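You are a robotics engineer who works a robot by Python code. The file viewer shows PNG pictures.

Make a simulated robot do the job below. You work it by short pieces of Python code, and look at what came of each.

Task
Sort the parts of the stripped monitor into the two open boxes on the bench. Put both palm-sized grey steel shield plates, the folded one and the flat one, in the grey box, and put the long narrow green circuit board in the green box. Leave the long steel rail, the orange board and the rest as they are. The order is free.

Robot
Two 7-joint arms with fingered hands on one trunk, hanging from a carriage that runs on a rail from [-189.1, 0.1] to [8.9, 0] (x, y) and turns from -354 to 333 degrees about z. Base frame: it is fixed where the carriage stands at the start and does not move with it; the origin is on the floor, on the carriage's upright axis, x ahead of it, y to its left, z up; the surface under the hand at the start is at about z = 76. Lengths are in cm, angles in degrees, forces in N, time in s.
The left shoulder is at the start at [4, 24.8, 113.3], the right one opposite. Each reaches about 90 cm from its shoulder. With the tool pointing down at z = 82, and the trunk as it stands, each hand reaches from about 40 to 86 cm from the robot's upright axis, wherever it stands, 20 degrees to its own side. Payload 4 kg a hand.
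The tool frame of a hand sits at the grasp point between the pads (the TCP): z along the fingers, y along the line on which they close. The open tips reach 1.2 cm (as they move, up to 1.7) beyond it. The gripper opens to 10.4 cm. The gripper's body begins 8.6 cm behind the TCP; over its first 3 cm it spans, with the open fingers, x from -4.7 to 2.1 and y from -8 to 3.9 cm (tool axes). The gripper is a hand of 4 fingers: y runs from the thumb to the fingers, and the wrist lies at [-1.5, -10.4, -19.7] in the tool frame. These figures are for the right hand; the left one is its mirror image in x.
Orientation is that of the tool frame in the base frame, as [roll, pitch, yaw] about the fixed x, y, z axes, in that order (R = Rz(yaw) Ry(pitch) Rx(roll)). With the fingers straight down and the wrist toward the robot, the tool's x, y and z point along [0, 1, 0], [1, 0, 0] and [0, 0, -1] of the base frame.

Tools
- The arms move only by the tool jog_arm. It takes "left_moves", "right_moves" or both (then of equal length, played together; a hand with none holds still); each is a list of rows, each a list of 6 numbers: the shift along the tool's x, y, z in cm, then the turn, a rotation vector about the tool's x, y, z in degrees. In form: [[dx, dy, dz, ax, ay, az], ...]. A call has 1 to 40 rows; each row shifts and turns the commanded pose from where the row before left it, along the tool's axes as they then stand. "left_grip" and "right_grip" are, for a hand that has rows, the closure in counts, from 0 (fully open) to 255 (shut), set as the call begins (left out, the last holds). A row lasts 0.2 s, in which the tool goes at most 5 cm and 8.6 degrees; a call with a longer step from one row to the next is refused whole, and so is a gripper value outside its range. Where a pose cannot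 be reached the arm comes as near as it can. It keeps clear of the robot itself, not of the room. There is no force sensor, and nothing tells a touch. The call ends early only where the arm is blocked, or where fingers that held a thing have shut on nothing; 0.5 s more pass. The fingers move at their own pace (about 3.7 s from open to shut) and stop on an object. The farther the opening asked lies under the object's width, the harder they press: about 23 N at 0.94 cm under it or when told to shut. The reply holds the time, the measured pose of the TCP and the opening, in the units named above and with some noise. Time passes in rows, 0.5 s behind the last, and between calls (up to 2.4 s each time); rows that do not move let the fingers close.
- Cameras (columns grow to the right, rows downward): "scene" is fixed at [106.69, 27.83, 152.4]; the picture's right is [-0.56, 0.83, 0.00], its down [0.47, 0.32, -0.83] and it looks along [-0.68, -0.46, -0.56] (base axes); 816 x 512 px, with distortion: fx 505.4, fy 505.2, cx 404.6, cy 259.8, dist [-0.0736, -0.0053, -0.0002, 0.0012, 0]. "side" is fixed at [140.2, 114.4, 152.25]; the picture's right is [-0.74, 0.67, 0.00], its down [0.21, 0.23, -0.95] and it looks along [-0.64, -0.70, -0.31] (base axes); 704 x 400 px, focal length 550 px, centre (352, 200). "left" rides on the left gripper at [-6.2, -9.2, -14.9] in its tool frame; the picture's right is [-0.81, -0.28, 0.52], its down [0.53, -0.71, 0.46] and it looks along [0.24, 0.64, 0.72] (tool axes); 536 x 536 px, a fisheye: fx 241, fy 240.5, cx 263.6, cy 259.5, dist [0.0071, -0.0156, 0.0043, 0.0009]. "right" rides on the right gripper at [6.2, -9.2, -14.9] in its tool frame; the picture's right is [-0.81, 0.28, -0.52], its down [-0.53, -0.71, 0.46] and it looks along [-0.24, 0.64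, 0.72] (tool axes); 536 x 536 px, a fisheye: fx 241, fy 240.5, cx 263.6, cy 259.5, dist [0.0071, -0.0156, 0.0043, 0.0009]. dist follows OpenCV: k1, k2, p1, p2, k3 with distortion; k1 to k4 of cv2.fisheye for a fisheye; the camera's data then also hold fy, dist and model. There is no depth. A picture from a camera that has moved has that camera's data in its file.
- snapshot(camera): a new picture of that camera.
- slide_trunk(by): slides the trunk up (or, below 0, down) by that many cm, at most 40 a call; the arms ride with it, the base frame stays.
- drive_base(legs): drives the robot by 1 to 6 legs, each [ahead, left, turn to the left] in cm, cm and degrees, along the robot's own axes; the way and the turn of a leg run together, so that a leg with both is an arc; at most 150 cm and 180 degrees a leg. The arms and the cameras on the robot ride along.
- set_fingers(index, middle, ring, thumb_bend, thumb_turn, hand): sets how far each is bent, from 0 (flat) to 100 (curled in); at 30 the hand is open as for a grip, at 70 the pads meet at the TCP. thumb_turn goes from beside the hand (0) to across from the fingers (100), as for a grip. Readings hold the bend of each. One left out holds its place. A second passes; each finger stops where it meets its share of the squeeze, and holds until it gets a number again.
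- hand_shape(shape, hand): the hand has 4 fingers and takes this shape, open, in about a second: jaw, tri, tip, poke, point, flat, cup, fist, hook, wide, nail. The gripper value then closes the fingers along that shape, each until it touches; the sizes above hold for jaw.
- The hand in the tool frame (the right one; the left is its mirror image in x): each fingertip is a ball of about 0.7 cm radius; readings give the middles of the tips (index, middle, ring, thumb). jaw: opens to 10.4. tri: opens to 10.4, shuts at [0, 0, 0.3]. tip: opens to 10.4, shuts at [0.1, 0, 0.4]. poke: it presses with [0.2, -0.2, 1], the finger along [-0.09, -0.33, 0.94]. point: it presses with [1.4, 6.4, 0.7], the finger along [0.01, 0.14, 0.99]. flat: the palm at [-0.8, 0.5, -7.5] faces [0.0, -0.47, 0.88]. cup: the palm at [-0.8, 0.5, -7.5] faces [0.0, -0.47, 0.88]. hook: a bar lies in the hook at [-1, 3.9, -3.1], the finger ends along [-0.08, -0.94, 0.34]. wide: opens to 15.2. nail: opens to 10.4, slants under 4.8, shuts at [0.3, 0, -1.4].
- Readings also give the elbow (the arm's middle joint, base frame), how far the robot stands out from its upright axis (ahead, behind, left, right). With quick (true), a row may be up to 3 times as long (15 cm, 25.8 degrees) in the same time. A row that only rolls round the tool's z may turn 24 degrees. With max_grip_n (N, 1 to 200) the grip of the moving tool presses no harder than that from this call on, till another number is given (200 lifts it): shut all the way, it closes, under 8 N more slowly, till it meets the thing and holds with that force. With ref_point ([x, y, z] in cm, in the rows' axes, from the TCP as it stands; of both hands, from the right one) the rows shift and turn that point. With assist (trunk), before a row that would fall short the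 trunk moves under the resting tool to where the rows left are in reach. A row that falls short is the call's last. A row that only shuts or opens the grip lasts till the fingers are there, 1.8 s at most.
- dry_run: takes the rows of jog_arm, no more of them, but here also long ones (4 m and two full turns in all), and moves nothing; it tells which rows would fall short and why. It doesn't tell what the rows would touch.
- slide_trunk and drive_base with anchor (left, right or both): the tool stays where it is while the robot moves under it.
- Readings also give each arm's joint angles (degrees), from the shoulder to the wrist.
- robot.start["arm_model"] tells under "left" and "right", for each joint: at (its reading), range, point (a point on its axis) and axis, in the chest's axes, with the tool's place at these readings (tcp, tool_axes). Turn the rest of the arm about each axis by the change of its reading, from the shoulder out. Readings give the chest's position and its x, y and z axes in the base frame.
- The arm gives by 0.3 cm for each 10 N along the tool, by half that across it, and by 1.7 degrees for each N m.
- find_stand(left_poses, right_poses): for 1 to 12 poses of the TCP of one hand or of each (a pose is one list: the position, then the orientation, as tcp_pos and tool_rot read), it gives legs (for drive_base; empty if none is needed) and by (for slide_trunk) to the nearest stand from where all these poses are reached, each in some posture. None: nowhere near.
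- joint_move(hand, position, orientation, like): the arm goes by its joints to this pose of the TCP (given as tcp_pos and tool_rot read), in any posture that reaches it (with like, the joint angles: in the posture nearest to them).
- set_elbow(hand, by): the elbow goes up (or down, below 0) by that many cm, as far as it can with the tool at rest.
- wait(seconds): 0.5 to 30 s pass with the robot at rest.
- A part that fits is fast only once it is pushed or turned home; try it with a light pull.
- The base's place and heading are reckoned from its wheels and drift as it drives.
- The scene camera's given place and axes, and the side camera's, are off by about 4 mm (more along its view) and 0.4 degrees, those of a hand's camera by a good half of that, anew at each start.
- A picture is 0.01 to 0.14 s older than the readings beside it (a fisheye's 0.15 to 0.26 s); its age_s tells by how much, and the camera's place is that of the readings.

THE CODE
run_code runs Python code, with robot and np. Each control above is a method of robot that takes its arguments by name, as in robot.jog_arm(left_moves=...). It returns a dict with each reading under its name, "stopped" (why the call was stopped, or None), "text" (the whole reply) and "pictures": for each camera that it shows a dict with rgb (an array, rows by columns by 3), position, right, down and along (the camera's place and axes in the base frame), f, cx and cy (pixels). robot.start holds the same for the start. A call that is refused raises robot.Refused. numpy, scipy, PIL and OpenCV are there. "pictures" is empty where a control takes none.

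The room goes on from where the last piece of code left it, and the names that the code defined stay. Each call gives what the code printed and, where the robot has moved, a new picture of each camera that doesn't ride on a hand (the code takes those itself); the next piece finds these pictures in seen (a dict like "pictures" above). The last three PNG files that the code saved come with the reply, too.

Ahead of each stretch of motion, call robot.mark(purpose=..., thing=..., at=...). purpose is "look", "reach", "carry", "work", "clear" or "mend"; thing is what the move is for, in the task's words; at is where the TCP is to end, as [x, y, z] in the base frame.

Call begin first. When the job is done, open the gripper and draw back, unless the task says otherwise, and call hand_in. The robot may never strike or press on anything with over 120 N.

Request:
begin()

```text
The code runs in /workdir/runs/start0.
clock: 0.0
left_tcp_pos: [53.63, 37.44, 111.82]
left_tool_rot: [180.0, -0.1, 90.0]
left_gripper_width: 10.35
left_shape: jaw
left_bend: [30.0, 30.0, 30.0, 30.0, 97.0]
left_fingertips: [[-0.55, 5.88, 0.24], [1.09, 5.91, 0.37], [2.71, 6.01, -0.02], [-0.01, -5.84, 0.19]]
left_joint angles: [74.5, 67.8, -41.8, 106.2, 72.6, -92.8, 30.1]
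left_elbow: [18.16, 54.29, 111.51]
right_tcp_pos: [34.74, -53.32, 117.25]
right_tool_rot: [180.0, -0.1, 90.0]
right_gripper_width: 10.37
right_shape: jaw
right_bend: [30.0, 30.0, 30.0, 30.0, 97.0]
right_fingertips: [[0.64, 5.81, 0.31], [-1.18, 5.87, 0.48], [-2.78, 5.85, 0.06], [-0.05, -5.95, 0.23]]
right_joint angles: [11.1, 72.2, 48.3, 111.2, 81.8, -115.2, 8.4]
right_elbow: [7.53, -56.28, 106.07]
trunk travel left (down, up): [-41.5, 34.8]
robot x, y, heading: [0.06, 0.31, 0.0]
stands out: [61.3, 9.4, 61.9, 63.3]
chest position: [0.01, -0.0, 113.18]
chest axes: [[1.0, 0.0, 0.0], [0.0, 1.0, 0.0], [0.0, 0.0, 1.0]]
at 0 s; pictures: scene, side
```

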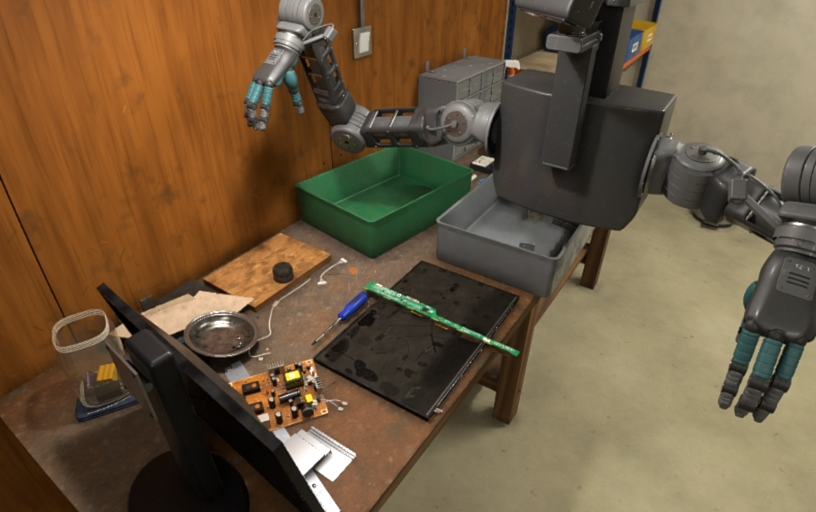

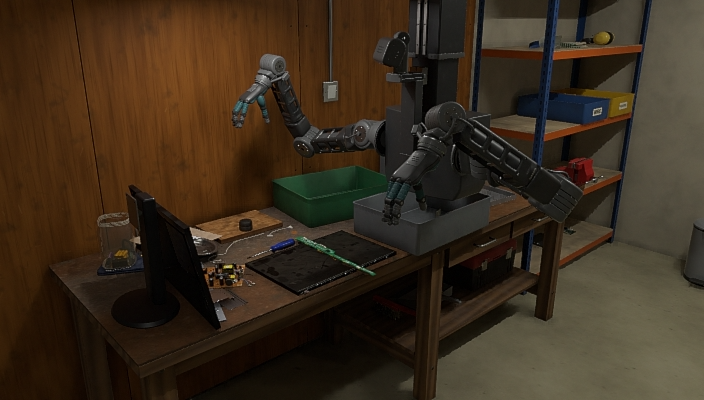

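```python
import cv2, json
from PIL import Image
print(robot.start.keys())
print(robot.start['arm_model'])
P={}
for c in ['scene','side','left','right']:
    r=robot.snapshot(camera=c)
    P[c]=r['pictures'][c]
    print(c,{k:v for k,v in P[c].items() if k!='rgb'})
    Image.fromarray(P[c]['rgb']).save(f'{c}0.png')
def crop(pic,box,s,name):
    im=Image.fromarray(pic['rgb']).crop(box)
    im=im.resize((im.width*s,im.height*s),Image.BICUBIC); im.save(name)
crop(P['scene'],(200,340,400,512),5,'c1.png')
```

```text
dict_keys(['stopped', 'text', 'clock', 'left_tcp_pos', 'left_tool_rot', 'left_gripper_width', 'left_shape', 'left_bend', 'left_fingertips', 'left_joint angles', 'left_elbow', 'right_tcp_pos', 'right_tool_rot', 'right_gripper_width', 'right_shape', 'right_bend', 'right_fingertips', 'right_joint angles', 'right_elbow', 'trunk travel left (down, up)', 'robot x, y, heading', 'stands out', 'chest position', 'chest axes', 'pictures', 'arm_model'])
{'left': {'at': [74.47, 67.79, -41.77, 106.23, 72.64, -92.84, 30.08], 'range': [[-66.0, 170.0], [-23.0, 147.0], [-147.0, 147.0], [2.0, 144.0], [-164.0, 164.0], [-115.0, 115.0], [-172.0, 172.0]], 'point': [[4.0, 17.65, 0.0], [4.0, 24.83, 0.0], [7.54, 33.84, -0.98], [18.26, 54.09, -1.58], [27.45, 50.98, 4.89], [43.23, 39.02, 18.27], [46.54, 39.01, 13.88]], 'axis': [[0.0, -1.0, 0.0], [0.2677, 0.0, 0.9635], [-0.3642, -0.9258, 0.1012], [0.487, -0.2819, -0.8267], [-0.6604, 0.5006, -0.5597], [-0.4003, -0.8653, -0.3016], [-0.6019, 0.0001, 0.7986]], 'slides': [False, False, False, False, False, False, False], 'tcp': [53.68, 37.51, -1.45], 'tool_axes': [[0.0, 1.0, -0.0001], [1.0, 0.0, 0.0001], [0.0001, -0.0001, -1.0]]}, 'right': {'at': [11.12, 72.23, 48.32, 111.2, 81.77, -115.17, 8.37], 'range': [[-66.0, 170.0], [-23.0, 147.0], [-147.0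, 147.0], [2.0, 144.0], [-164.0, 164.0], [-115.0, 115.0], [-172.0, 172.0]], 'point': [[4.0, -17.65, 0.0], [4.0, -24.83, 0.0], [4.57, -34.1, -2.91], [7.49, -56.43, -7.17], [13.4, -57.93, 2.77], [24.38, -54.78, 23.77], [27.69, -54.78, 19.38]], 'axis': [[0.0, -1.0, 0.0], [-0.9812, 0.0, -0.1928], [0.0588, -0.9523, -0.2994], [-0.855, -0.2029, 0.4773], [0.4592, 0.1319, 0.8785], [0.1164, -0.9893, 0.0877], [0.6018, 0.0, -0.7986]], 'slides': [False, False, False, False, False, False, False], 'tcp': [34.82, -53.28, 4.04], 'tool_axes': [[-0.0001, 1.0, -0.0001], [1.0, 0.0001, 0.0], [0.0, -0.0001, -1.0]]}}
scene {'position': array([106.69,  27.83, 152.4 ]), 'right': array([-0.562 ,  0.8272,  0.    ]), 'down': array([ 0.465 ,  0.3159, -0.827 ]), 'along': array([-0.6841, -0.4647, -0.5622]), 'f': 505.4, 'cx': 404.6, 'cy': 259.8, 'fy': 505.2, 'dist': array([-0.0736, -0.0053, -0.0002,  0.0012,  0.    ]), 'model': 'radial', 'age_s': 0.094}
side {'position': array([140.2 , 114.4 , 152.25]), 'right': array([-0.7399,  0.6727,  0.    ]), 'down': array([ 0.2109,  0.2319, -0.9496]), 'along': array([-0.6388, -0.7026, -0.3135]), 'f': 549.5, 'cx': 352.0, 'cy': 200.0, 'age_s': 0.087}
left {'position': array([ 44.63,  31.39, 126.71]), 'right': array([-0.2741, -0.8099, -0.5186]), 'down': array([-0.7119,  0.5334, -0.4566]), 'along': array([ 0.6465,  0.244 , -0.7229]), 'f': 241.0, 'cx': 263.6, 'cy': 259.5, 'fy': 240.5, 'dist': array([ 0.0071, -0.0156,  0.0043,  0.0009]), 'model': 'fisheye', 'age_s': 0.213}
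right {'position': array([ 25.61, -47.2 , 132.21]), 'right': array([ 0.2748, -0.811 ,  0.5164]), 'down': array([-0.7136, -0.532 , -0.4558]), 'along': array([ 0.6444, -0.2432, -0.7249]), 'f': 241.0, 'cx': 263.6, 'cy': 259.5, 'fy': 240.5, 'dist': array([ 0.0071, -0.0156,  0.0043,  0.0009]), 'model': 'fisheye', 'age_s': 0.239}
at 0 s; pictures: left0.png, right0.png, c1.png
```

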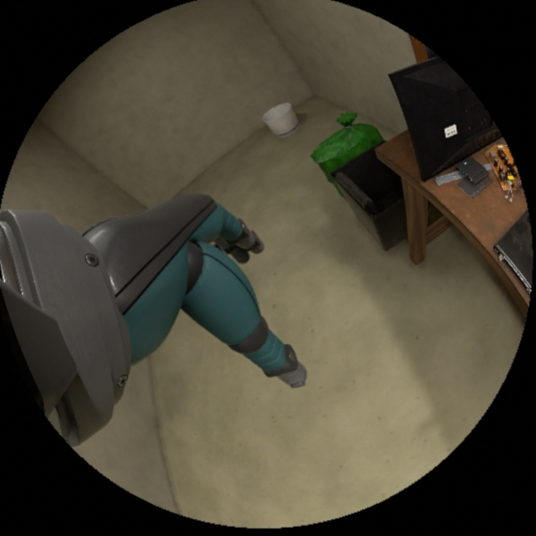

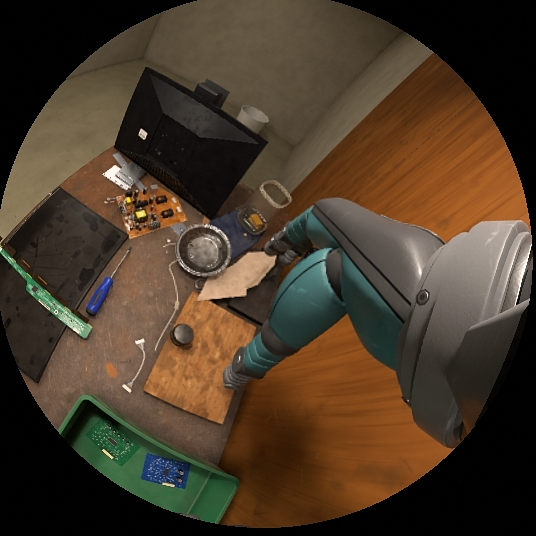

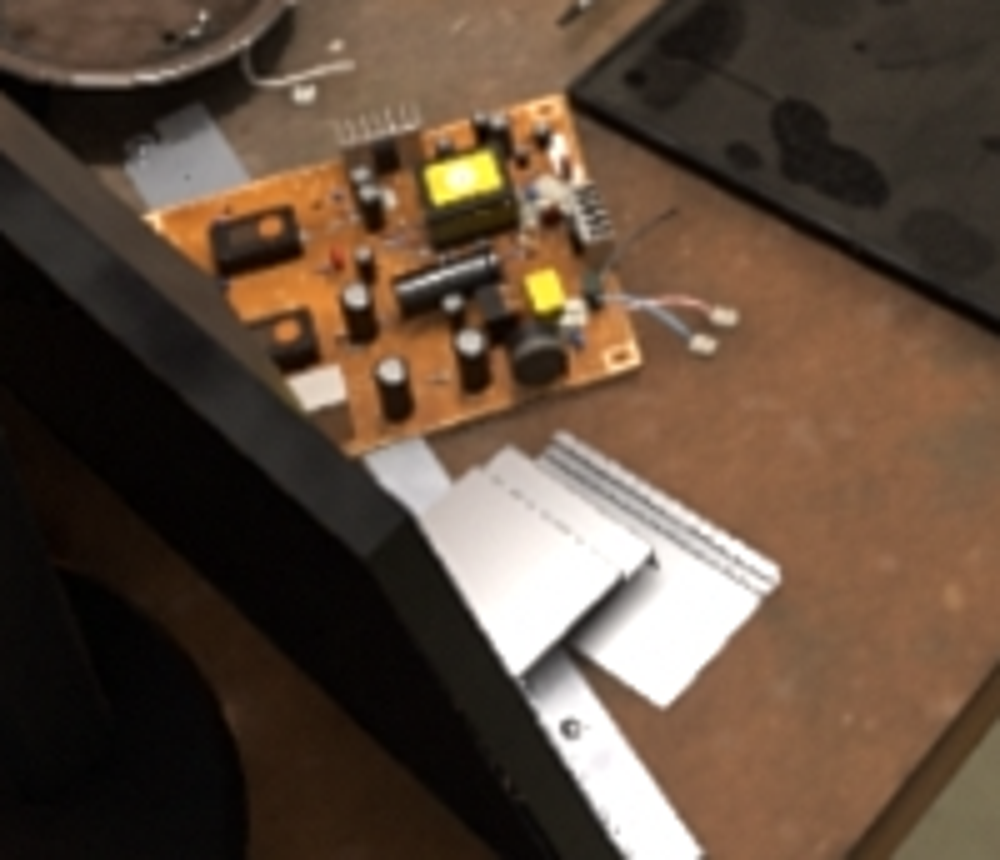

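```python
from scipy.spatial.transform import Rotation as Ro
def Kof(p): return np.array([[p['f'],0,p['cx']],[0,p.get('fy',p['f']),p['cy']],[0,0,1.]])
def Rof(p): return np.array([p['right'],p['down'],p['along']]).T
def ray(p,uv):
    uv=np.array(uv,float).reshape(-1,1,2)
    if p.get('model')=='fisheye':
        x=(uv[:,0,0]-p['cx'])/p['f']; y=(uv[:,0,1]-p['cy'])/p['fy']; td=np.hypot(x,y); k=p['dist']; t=td.copy()
        for i in range(20): t=td/(1+k[0]*t**2+k[1]*t**4+k[2]*t**6+k[3]*t**8)
        d=np.c_[np.sin(t)*x/td,np.sin(t)*y/td,np.cos(t)]
    else:
        n=cv2.undistortPoints(uv,Kof(p),np.array(p.get('dist',np.zeros(5)),float)).reshape(-1,2)
        d=np.c_[n,np.ones(len(n))]
    d=d@Rof(p).T
    return d/np.linalg.norm(d,axis=1)[:,None]
def onz(p,uv,z):
    d=ray(p,uv); o=np.array(p['position']); return o+d*((z-o[2])/d[:,2])[:,None]
def proj(p,X):
    X=np.array(X,float).reshape(-1,3); c=(X-p['position'])@Rof(p)
    if p.get('model')=='fisheye':
        r=np.hypot(c[:,0],c[:,1]); t=np.arctan2(r,c[:,2]); k=p['dist']; td=t*(1+k[0]*t**2+k[1]*t**4+k[2]*t**6+k[3]*t**8)
        return np.c_[p['f']*td*c[:,0]/r+p['cx'],p['fy']*td*c[:,1]/r+p['cy']]
    x=c[:,0]/c[:,2]; y=c[:,1]/c[:,2]; k=np.array(p.get('dist',np.zeros(5))); r2=x*x+y*y
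    g=1+k[0]*r2+k[1]*r2**2+k[4]*r2**3
    xd=x*g+2*k[2]*x*y+k[3]*(r2+2*x*x); yd=y*g+k[2]*(r2+2*y*y)+2*k[3]*x*y
    return np.c_[p['f']*xd+p['cx'],p.get('fy',p['f'])*yd+p['cy']]
def tri(obs):
    A=np.zeros((3,3));b=np.zeros(3)
    for p,uv in obs:
        d=ray(p,uv)[0]; M=np.eye(3)-np.outer(d,d); A+=M; b+=M@p['position']
    X=np.linalg.solve(A,b)
    return X,[np.round(proj(p,X)[0]-uv,1) for p,uv in obs]
def ortho(p,x0,x1,y0,y1,z,s,name=None,grid=5):
    # image: up = +x, left = +y
    H=int((x1-x0)*s);W=int((y1-y0)*s)
    jj,ii=np.meshgrid(np.arange(W),np.arange(H))
    X=np.c_[(x1-ii/s).ravel(),(y1-jj/s).ravel(),np.full(H*W,z)]
    uv=proj(p,X).reshape(H,W,2).astype(np.float32)
    im=cv2.remap(p['rgb'],uv[...,0],uv[...,1],cv2.INTER_CUBIC)
    if grid:
      ov=im.copy()
      for x in np.arange(np.ceil(x0/grid)*grid,x1,grid):
        i=int((x1-x)*s); cv2.line(ov,(0,i),(W,i),(0,255,255),1)
      for y in np.arange(np.ceil(y0/grid)*grid,y1,grid):
        j=int((y1-y)*s); cv2.line(ov,(j,0),(j,H),(0,255,255),1)
      im=cv2.addWeighted(im,0.75,ov,0.25,0)
      for x in np.arange(np.ceil(x0/grid)*grid,x1,grid):
        i=int((x1-x)*s); cv2.putText(im,f'{x:g}',(2,i-2),0,0.45,(0,255,255),1)
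      for y in np.arange(np.ceil(y0/grid)*grid,y1,grid):
        j=int((y1-y)*s); cv2.putText(im,f'{y:g}',(j+2,12),0,0.45,(0,255,255),1)
    if name: Image.fromarray(im).save(name)
    return im
def crop(pic,box,s,name,gain=1.0,gamma=1.0):
    a=(np.clip((pic['rgb']/255.*gain),0,1)**gamma*255).astype(np.uint8)
    im=Image.fromarray(a).crop(box)
    im=np.array(im.resize((im.width*s,im.height*s),Image.BICUBIC))
    st=10 if s>=5 else 20
    for u in range((box[0]//st+1)*st,box[2],st):
        j=int((u-box[0]+.5)*s); cv2.line(im,(j,0),(j,8),(0,255,255),1); cv2.putText(im,str(u),(j-12,20),0,0.4,(0,255,255),1)
    for v in range((box[1]//st+1)*st,box[3],st):
        i=int((v-box[1]+.5)*s); cv2.line(im,(0,i),(8,i),(0,255,255),1); cv2.putText(im,str(v),(10,i+4),0,0.4,(0,255,255),1)
    Image.fromarray(im).save(name)
np.set_printoptions(precision=2,suppress=True)
ortho(P['scene'],-40,100,-80,20,76,8,'o1.png',10)
crop(P['side'],(100,170,400,340),4,'c2.png',1.5,0.7)
crop(P['right'],(90,120,210,250),8,'c3.png')
```

```text
at 0 s; pictures: o1.png, c2.png, c3.png
```

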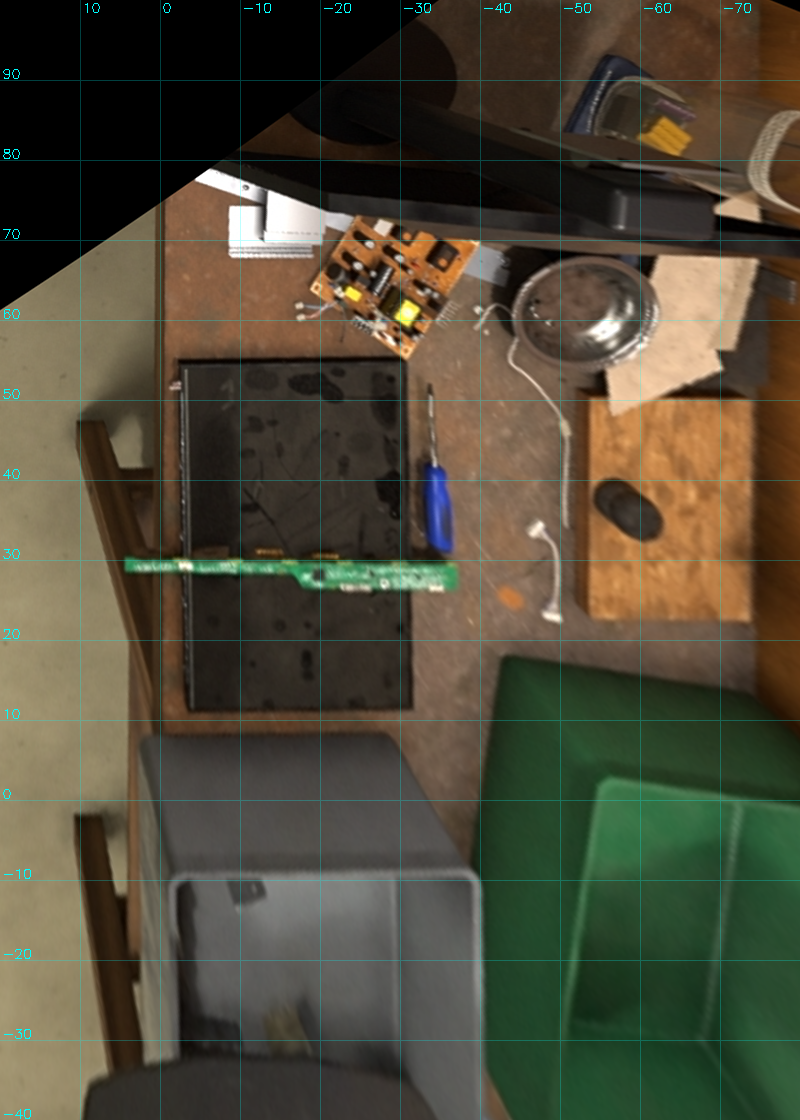

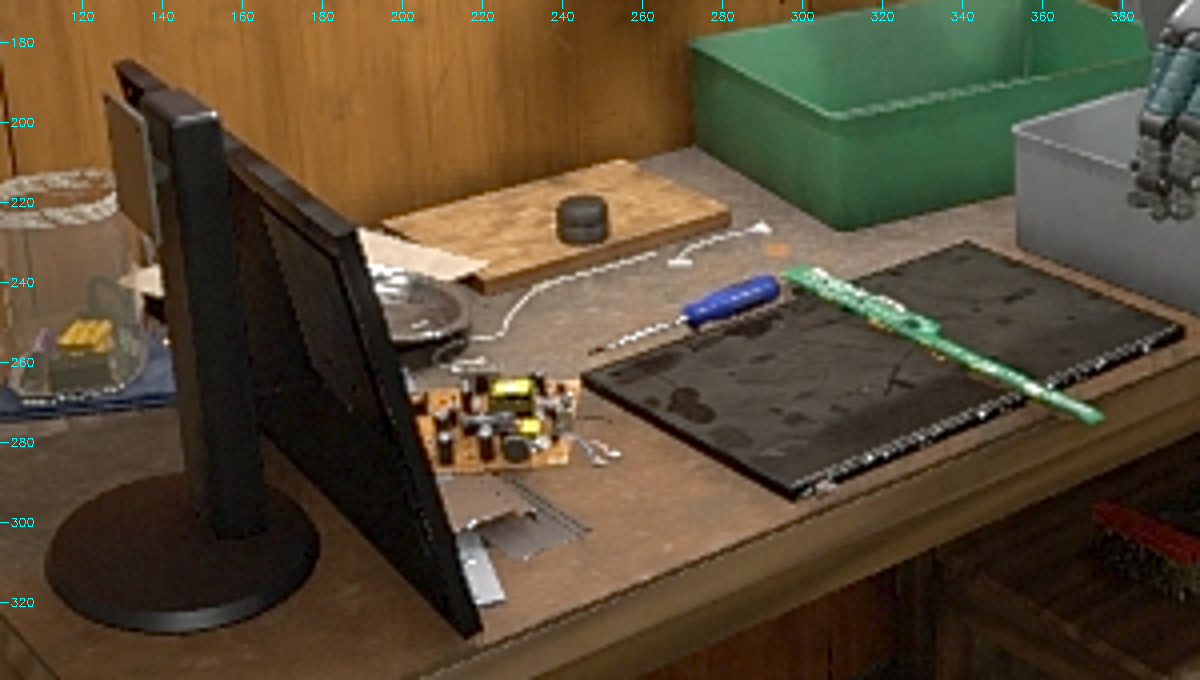

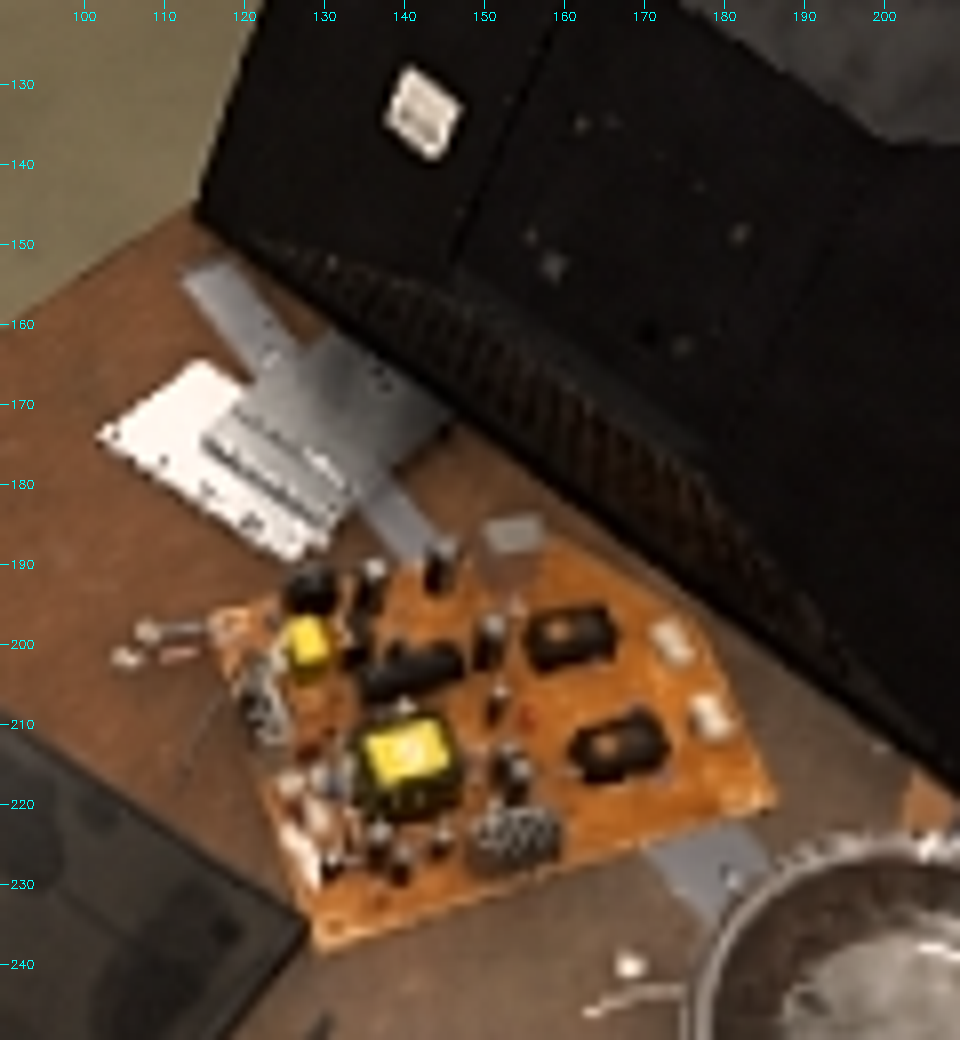

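```python
crop(P['left'],(415,135,525,215),10,'c1.png',1.3,0.8)
a=[ortho(P[c],58,90,-30,2,76,18,None,5) for c in ['scene','side','left','right']]
Image.fromarray(np.vstack([np.hstack(a[:2]),np.hstack(a[2:])])).save('o1.png')
crop(P['scene'],(280,130,620,370),4,'c2.png',1.2,0.8)
```

```text
at 0 s; pictures: c1.png, o1.png, c2.png
```

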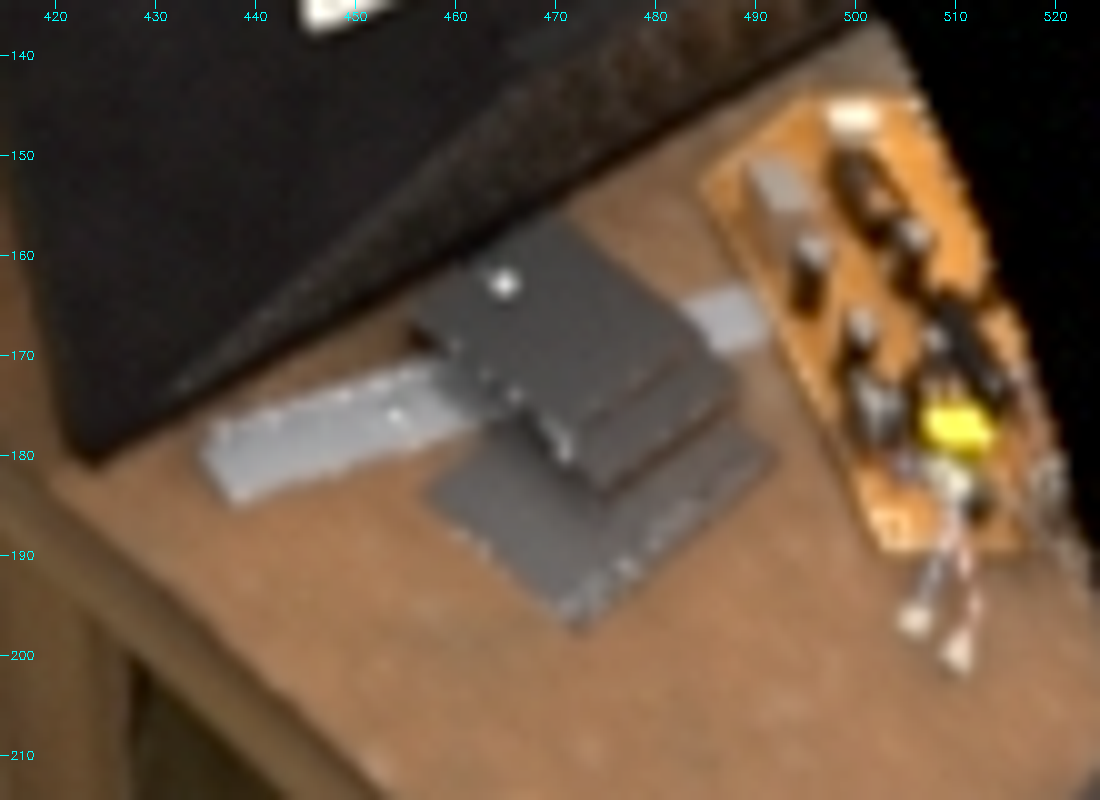

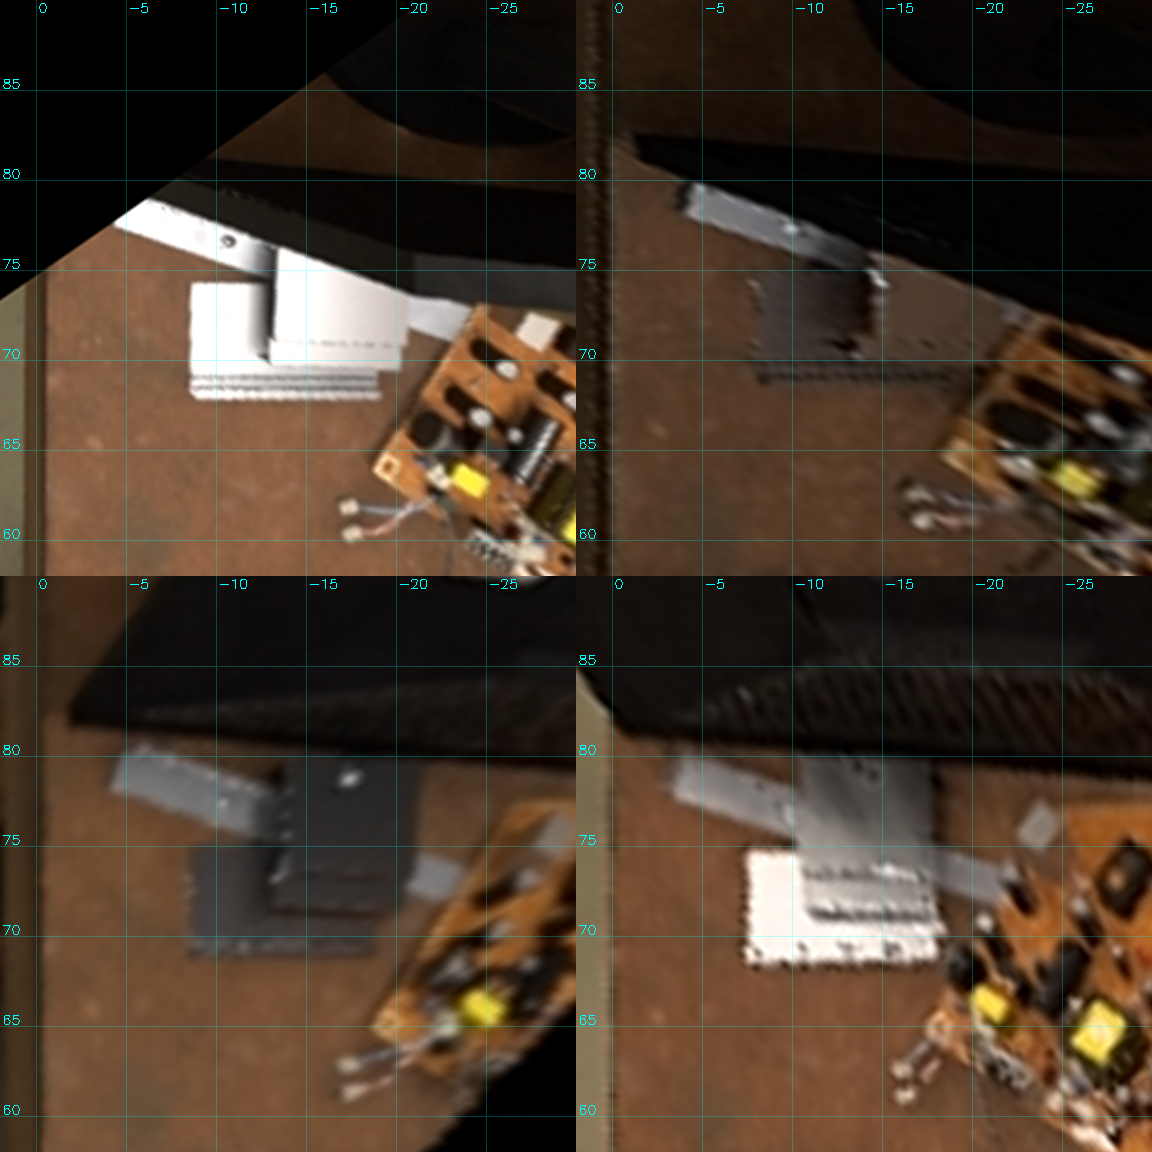

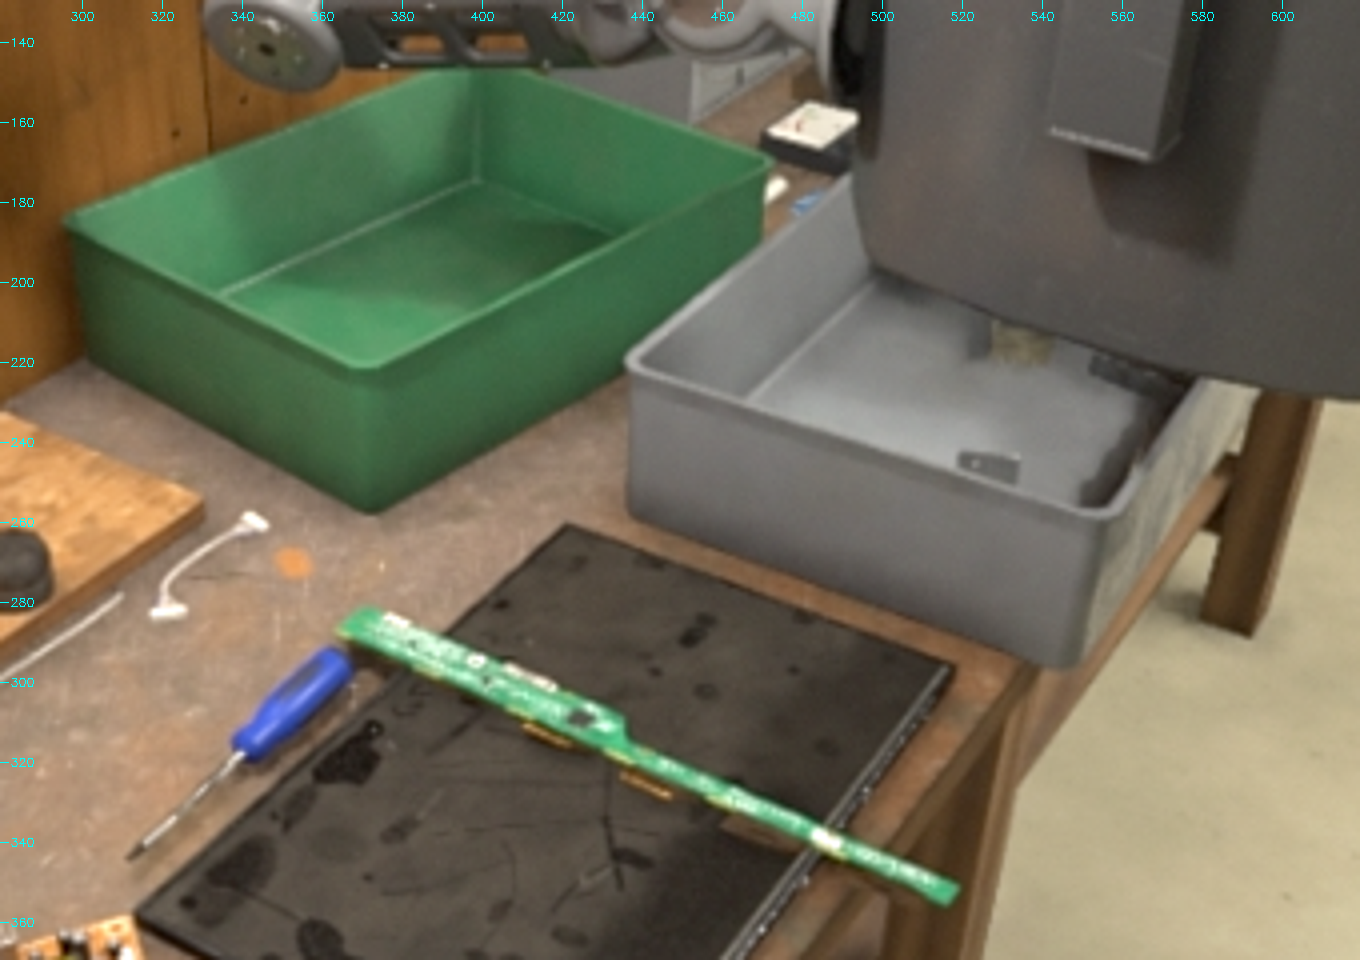

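```python
crop(P['side'],(260,110,600,310),4,'c1.png',1.6,0.7)
crop(P['scene'],(400,30,700,260),4,'c2.png',1.3,0.8)
crop(P['right'],(0,230,250,530),4,'c3.png',1.1,0.8)
```

```text
at 0 s; pictures: c1.png, c2.png, c3.png
```

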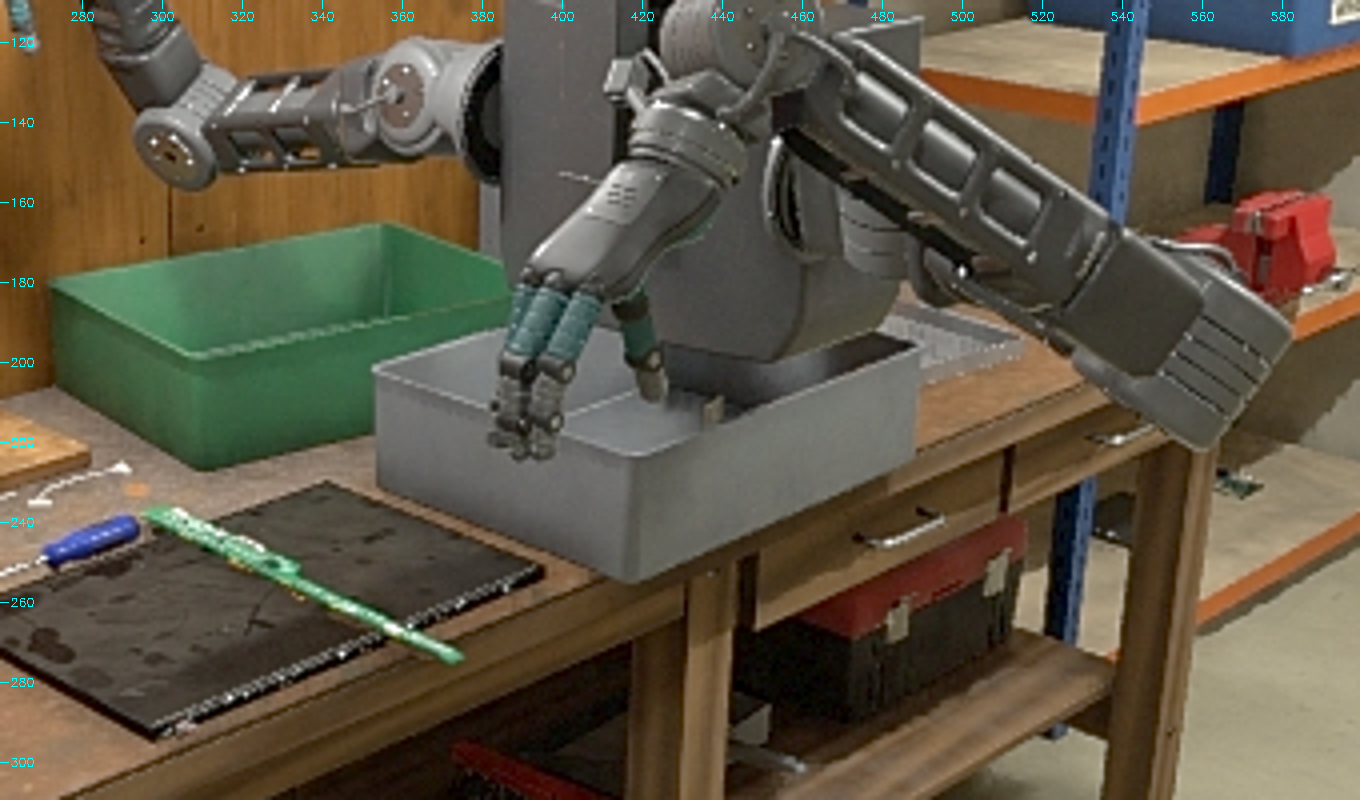

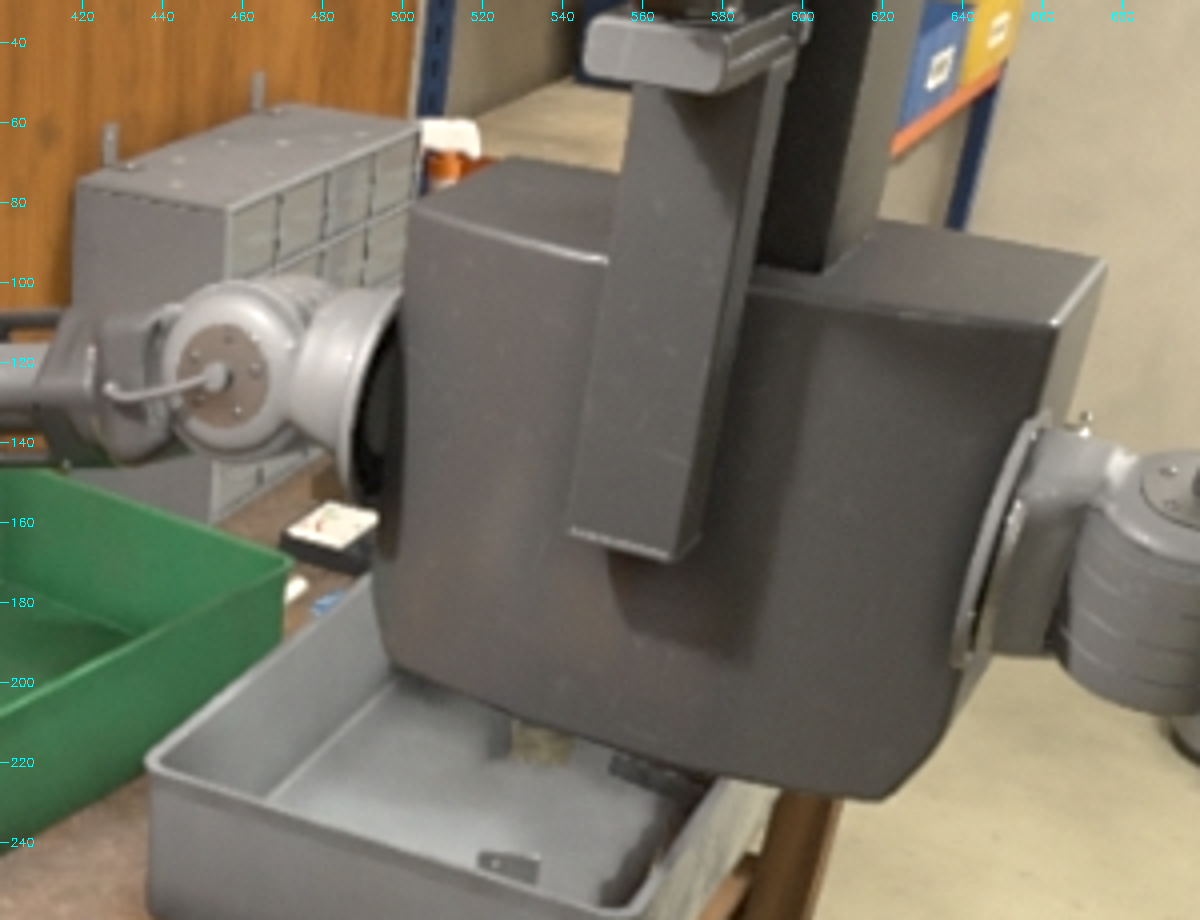

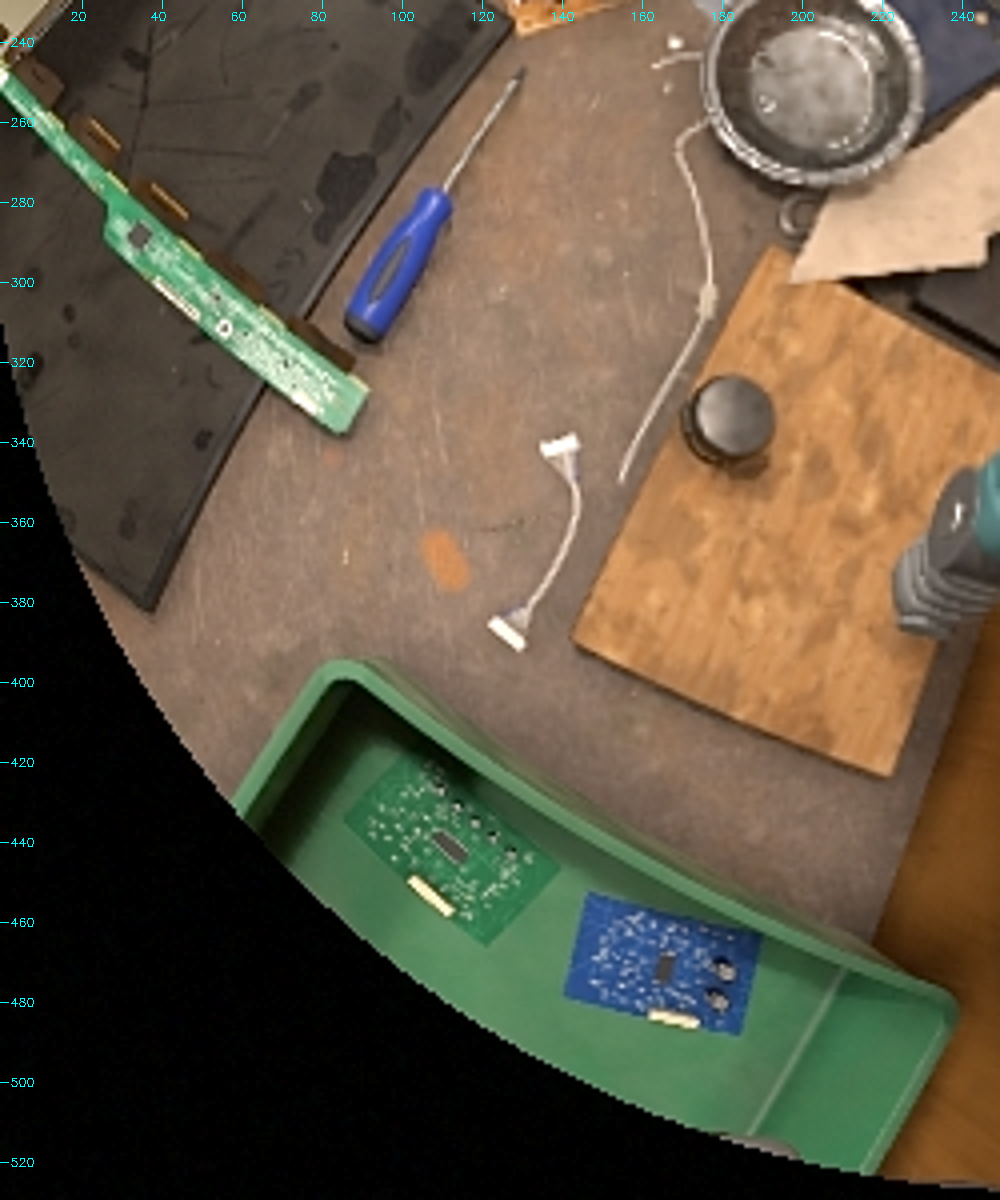

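```python
S,D,L,R=P['scene'],P['side'],P['left'],P['right']
pts={
'green rim near':[(S,(369.5,221)),(D,(309,198.5)),(R,(84,396))],
'green rim wall':[(S,(296,184)),(D,(272,180.5)),(R,(237,479))],
'green bot near':[(S,(372,257)),(D,(310,226.5))],
'grey rim R':[(S,(436.5,220)),(D,(353,201.5))],
'grey rim L':[(S,(556,258)),(D,(418.5,223))],
'grey bot L':[(S,(546,296)),(D,(417,254.5))],
'panel c1':[(S,(421,260)),(D,(341,229.5)),(R,(37,382))],
'panel c2':[(S,(313,358)),(D,(245,262.5)),(R,(128,234.5))],
'panel c3':[(S,(517.5,295)),(D,(395.5,250.5))],
'board wide end far':[(S,(363,287)),(D,(295,237.5)),(R,(91.5,327.5))],
'board wide end near':[(S,(370.5,280.5)),(D,(299.5,235.5)),(R,(84.5,338.5))],
'board thin end':[(S,(517.3,353.5)),(D,(374,273.6))],
'chip':[(S,(424.5,308.5)),(D,(329,250)),(R,(34,288))],
'orange c':[(S,(327.8,412.7)),(D,(241.5,285.5)),(R,(115.5,196)),(L,(502.5,189.5))],
'flat c1':[(S,(356,455.2)),(D,(247,301.8)),(R,(101.5,173.7)),(L,(472.5,197.8))],
'flat c2':[(S,(332.7,481)),(D,(229.5,309)),(R,(114.5,164.3)),(L,(457,183.7))],
'flat c3':[(S,(311.7,425.7)),(R,(126,189.8)),(L,(492.3,180))],
'fold c1':[(S,(330.3,449.5)),(R,(114.5,174.3)),(L,(475,183.3))],
'fold c2':[(S,(301,428.7)),(R,(130,185)),(L,(488,173.5))],
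'screwdriver tip':[(S,(311.2,343.7)),(D,(247,257.5)),(R,(130,246.5))],
'cover bot':[(D,(217,329)),(R,(114,146.5)),(L,(423.5,181))],
'cover top':[(S,(274,450)),(D,(186,228)),(R,(147,67)),(L,(389,75))],
'cover top2':[(S,(102,284)),(D,(131,185)),(R,(268,142))],
}
for k,v in pts.items():
    X,e=tri(v); print(k,X,e)
print('green rim',onz(S,[(369.5,221),(296,184),(472,169.5)],88),onz(D,[(356,165.5)],88))
print('grey rim',onz(D,[(353,201.5),(418.5,223),(489.5,196)],88))
print('cabinet',onz(S,[(452,160)],76))
```

```text
green rim near [ 19.35 -42.2   88.11] [array([0.3, 1.2]), array([ 0.8, -0.9]), array([ 1.8, -0.3])]
green rim wall [ 15.1  -72.76  88.1 ] [array([-0.9,  2.7]), array([ 0.9, -1.5]), array([0.2, 0.4])]
green bot near [ 18.61 -42.94  76.35] [array([-1. ,  1.2]), array([ 0.8, -0.7])]
grey rim R [  9.22 -28.76  87.91] [array([-0.8,  1.2]), array([ 0.6, -0.8])]
grey rim L [ 8.8   2.93 88.04] [array([-0.6,  1.1]), array([ 0.5, -0.7])]
grey bot L [ 8.    2.17 76.17] [array([-0.6,  1. ]), array([ 0.5, -0.6])]
panel c1 [ 13.72 -30.38  77.46] [array([-0.8,  1.2]), array([ 0.8, -0.8]), array([ 0.3, -0.1])]
panel c2 [ 56.15 -29.19  77.44] [array([0.3, 1.4]), array([ 0.8, -0.7]), array([1., 0.])]
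panel c3 [12.87 -3.32 77.27] [array([-0.6,  0.9]), array([ 0.5, -0.6])]
board wide end far [ 31.52 -35.41  77.6 ] [array([0.3, 1.3]), array([ 0.5, -0.8]), array([0.9, 0.1])]
board wide end near [ 28.79 -35.48  77.74] [array([-0.7,  1.7]), array([ 1.9, -1.1]), array([ 1.9, -0.5])]
board thin end [31.14  4.74 77.35] [array([-0.4,  0.6]), array([ 0.4, -0.3])]
chip [ 30.05 -18.47  77.75] [array([0.9, 1.3]), array([-0.2, -0.9]), array([0.5, 0.5])]
orange c [ 64.6  -17.79  76.59] [array([0.8, 2.2]), array([ 0.6, -1.4]), array([1.2, 0. ]), array([0.2, 0.6])]
flat c1 [68.56 -8.05 76.44] [array([0.5, 1.6]), array([ 1.3, -1.2]), array([1.4, 0.1]), array([-0.2,  0.5])]
flat c2 [74.49 -8.12 76.44] [array([1. , 1.3]), array([ 0.2, -1.4]), array([1. , 0.2]), array([-0.3,  0.9])]
flat c3 [ 68.47 -18.33  76.71] [array([0.4, 1.6]), array([ 0.3, -0.5]), array([1.1, 0.1])]
fold c1 [ 70.5  -11.85  77.55] [array([1.3, 0.5]), array([ 1.1, -0.7]), array([0.7, 0.7])]
fold c2 [ 70.36 -18.6   77.55] [array([2.2, 2.1]), array([ 1.2, -0.6]), array([ 1.3, -0.1])]
screwdriver tip [ 53.56 -31.94  77.69] [array([0.7, 2.3]), array([ 1.1, -1.2]), array([1.5, 0.1])]
cover bot [81.71 -1.28 76.13] [array([ 1.8, -1.3]), array([1.8, 0. ]), array([-1.1,  1.3])]
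cover top [ 87.5   -1.86 105.42] [array([2.4, 1.1]), array([ 0.3, -1. ]), array([1.1, 0.1]), array([-0. ,  0.6])]
cover top2 [ 83.01 -45.96 105.66] [array([-1.7,  3.4]), array([ 1.1, -1.8]), array([-0.2,  0.6])]
green rim [[ 18.77 -42.75  88.  ]
 [ 13.53 -73.93  88.  ]
 [-24.42 -36.07  88.  ]] [[-26.18 -65.85  88.  ]]
grey rim [[ 10.2  -28.04  88.  ]
 [  9.33   3.18  88.  ]
 [-32.79   2.08  88.  ]]
cabinet [[-52.34 -58.39  76.  ]]
at 0 s; pictures: none, as the robot has not moved
```

```python
from scipy.spatial.transform import Slerp
from scipy.optimize import least_squares
AM=robot.start['arm_model']
def fk(q,h='right'):
    m=AM[h]; Rm=np.eye(3); t=np.zeros(3); pts=[]
    for i in range(7):
        p=np.array(m['point'][i]); a=np.array(m['axis'][i]); a=a/np.linalg.norm(a)
        pts.append(Rm@p+t)
        Ri=Ro.from_rotvec(a*np.radians(q[i]-m['at'][i])).as_matrix()
        t=Rm@(p-Ri@p)+t; Rm=Rm@Ri
    return Rm@np.array(m['tcp'])+t, Rm@np.array(m['tool_axes']).T, np.array(pts)
def Rrpy(r): return Ro.from_euler('xyz',r,degrees=True).as_matrix()
def rpy(Rm): return Ro.from_matrix(Rm).as_euler('xyz',degrees=True)
def ik(p,Rm,q0,chest=(0,0,113.2),hd=0,h='right',w=0.003):
    Rc=Ro.from_euler('z',hd,degrees=True).as_matrix()
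    pc=Rc.T@(np.array(p)-chest); Rt=Rc.T@Rm
    rg=np.array(AM[h]['range']); mid=rg.mean(1); half=(rg[:,1]-rg[:,0])/2
    def f(q):
        a,b,_=fk(q,h)
        return np.r_[a-pc, 20*Ro.from_matrix(b@Rt.T).as_rotvec(), w*(q-q0), 0.3*((q-mid)/half)**8]
    s=least_squares(f,np.clip(q0,rg[:,0]+.1,rg[:,1]-.1),bounds=(rg[:,0],rg[:,1]))
    a,b,pts=fk(s.x,h)
    return s.x, np.linalg.norm(s.fun[:6]), pts@Rc.T+chest
q0=np.array(AM['right']['at'])
print(tri([(S,(620,229)),(D,(453,200))]))
for p,yaw,cx in [((73.5,-15.3,77),180,0),((73.5,-15.3,77),180,8.5),((71.5,-12,77),90,8.5),((71.5,-12,77),90,0),((0,-14,80),180,-30),((0,-14,80),150,-35),((0,-14,80),130,-40),((30,-20,78),90,-40),((30,-20,78),90,-35),((-3,-54,80),0,-35),((-3,-54,80),10,-40),((-3,-54,80),160,-35)]:
    q,e,pp=ik(p,Rrpy([180,0,yaw]),q0,(cx,0,113.2)); print(p,yaw,cx,q.round(0),round(e,2),'elbow',pp[3],'wrist',pp[5])
print(robot.find_stand(right_poses=[[73.5,-15.3,76.8,180,0,180]])['text'])
Rt=Rrpy(robot.start['right_tool_rot']); pt=np.array(robot.start['right_tcp_pos'])
tips=np.array(robot.start['right_fingertips'])@Rt.T+pt
print(proj(R,tips),proj(S,tips),proj(D,tips))
crop(R,(200,190,360,410),5,'c1.png',1.2,0.8)
crop(S,(230,0,370,160),6,'c2.png',1.2,0.8)
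print(onz(S,[(456,82),(418,75),(504,60),(472,55)],104),onz(S,[(456,82),(418,75),(504,60),(472,55)],106))
```

```text
(array([ 6.15, 14.38, 98.3 ]), [array([-0.6,  1.2]), array([ 0.4, -0.7])])
(73.5, -15.3, 77) 180 0 [ 71.   1.  -4.  11.  41. -76. -96.] 3.38 elbow [ 35.68 -25.13 105.55] wrist [ 70.02 -25.44  97.43]
(73.5, -15.3, 77) 180 8.5 [ 52.   9. -18.  46.  56. -91. -81.] 0.01 elbow [ 39.83 -28.74  95.89] wrist [ 74.99 -25.74  96.73]
(71.5, -12, 77) 90 8.5 [ 31.  11. -30.  89.   7. -78.  29.] 0.0 elbow [ 31.27 -29.75  87.02] wrist [ 61.06 -13.51  96.73]
(71.5, -12, 77) 90 0 [ 44.   4. -27.  65.   7. -69.  24.] 0.01 elbow [ 28.42 -25.92  91.64] wrist [ 61.06 -13.51  96.73]
(0, -14, 80) 180 -30 [ -2.  42. -17. 137.  69. -85. -42.] 0.01 elbow [-24.06 -46.02  88.52] wrist [  1.51 -24.44  99.73]
(0, -14, 80) 150 -35 [ -3.  40. -17. 138.  51. -78. -16.] 0.01 elbow [-29.39 -45.02  87.67] wrist [ -3.91 -23.79  99.73]
(0, -14, 80) 130 -40 [  2.  35. -21. 134.  36. -80.   3.] 0.01 elbow [-32.12 -42.66  86.19] wrist [ -7.03 -21.86  99.73]
(30, -20, 78) 90 -40 [ 39.  13. -22.  74.  13. -71.  18.] 0.0 elbow [-13.64 -30.87  90.27] wrist [ 19.56 -21.51  97.73]
(30, -20, 78) 90 -35 [ 31.  17. -23.  88.  14. -76.  22.] 0.0 elbow [-12.25 -33.21  87.9 ] wrist [ 19.56 -21.51  97.73]
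(-3, -54, 80) 0 -35 [ -37.   58.   26.  128.   25. -105.  104.] 0.01 elbow [-38.49 -53.03  98.67] wrist [ -4.5  -43.57  99.73]
(-3, -54, 80) 10 -40 [ -24.   56.   18.  123.   21. -102.   91.] 0.01 elbow [-40.42 -52.21  96.09] wrist [ -6.29 -43.99  99.73]
(-3, -54, 80) 160 -35 [-26.  50.  41.  98.  93. -97. -82.] 0.0 elbow [-37.49 -51.02  94.92] wrist [ -5.16 -64.32  99.73]
legs: [[8.59, 0.0, 0.0], [0.0, 0.0, 30.0]]
by: 0.0
[[270.86 250.92]
 [285.55 261.81]
 [301.22 268.88]
 [233.91 379.05]] [[261.44 129.06]
 [255.36 128.34]
 [249.95 124.99]
 [299.18 112.73]] [[241.41 124.97]
 [238.55 124.77]
 [236.14 122.98]
 [268.44 120.5 ]]
[[ -56.93  -60.95  104.  ]
 [ -57.53  -77.66  104.  ]
 [ -99.73  -61.78  104.  ]
 [-100.27  -77.25  104.  ]] [[-50.17 -57.28 106.  ]
 [-50.75 -73.3  106.  ]
 [-91.2  -58.08 106.  ]
 [-91.72 -72.91 106.  ]]
at 0 s; pictures: scene, side, c1.png, c2.png
```

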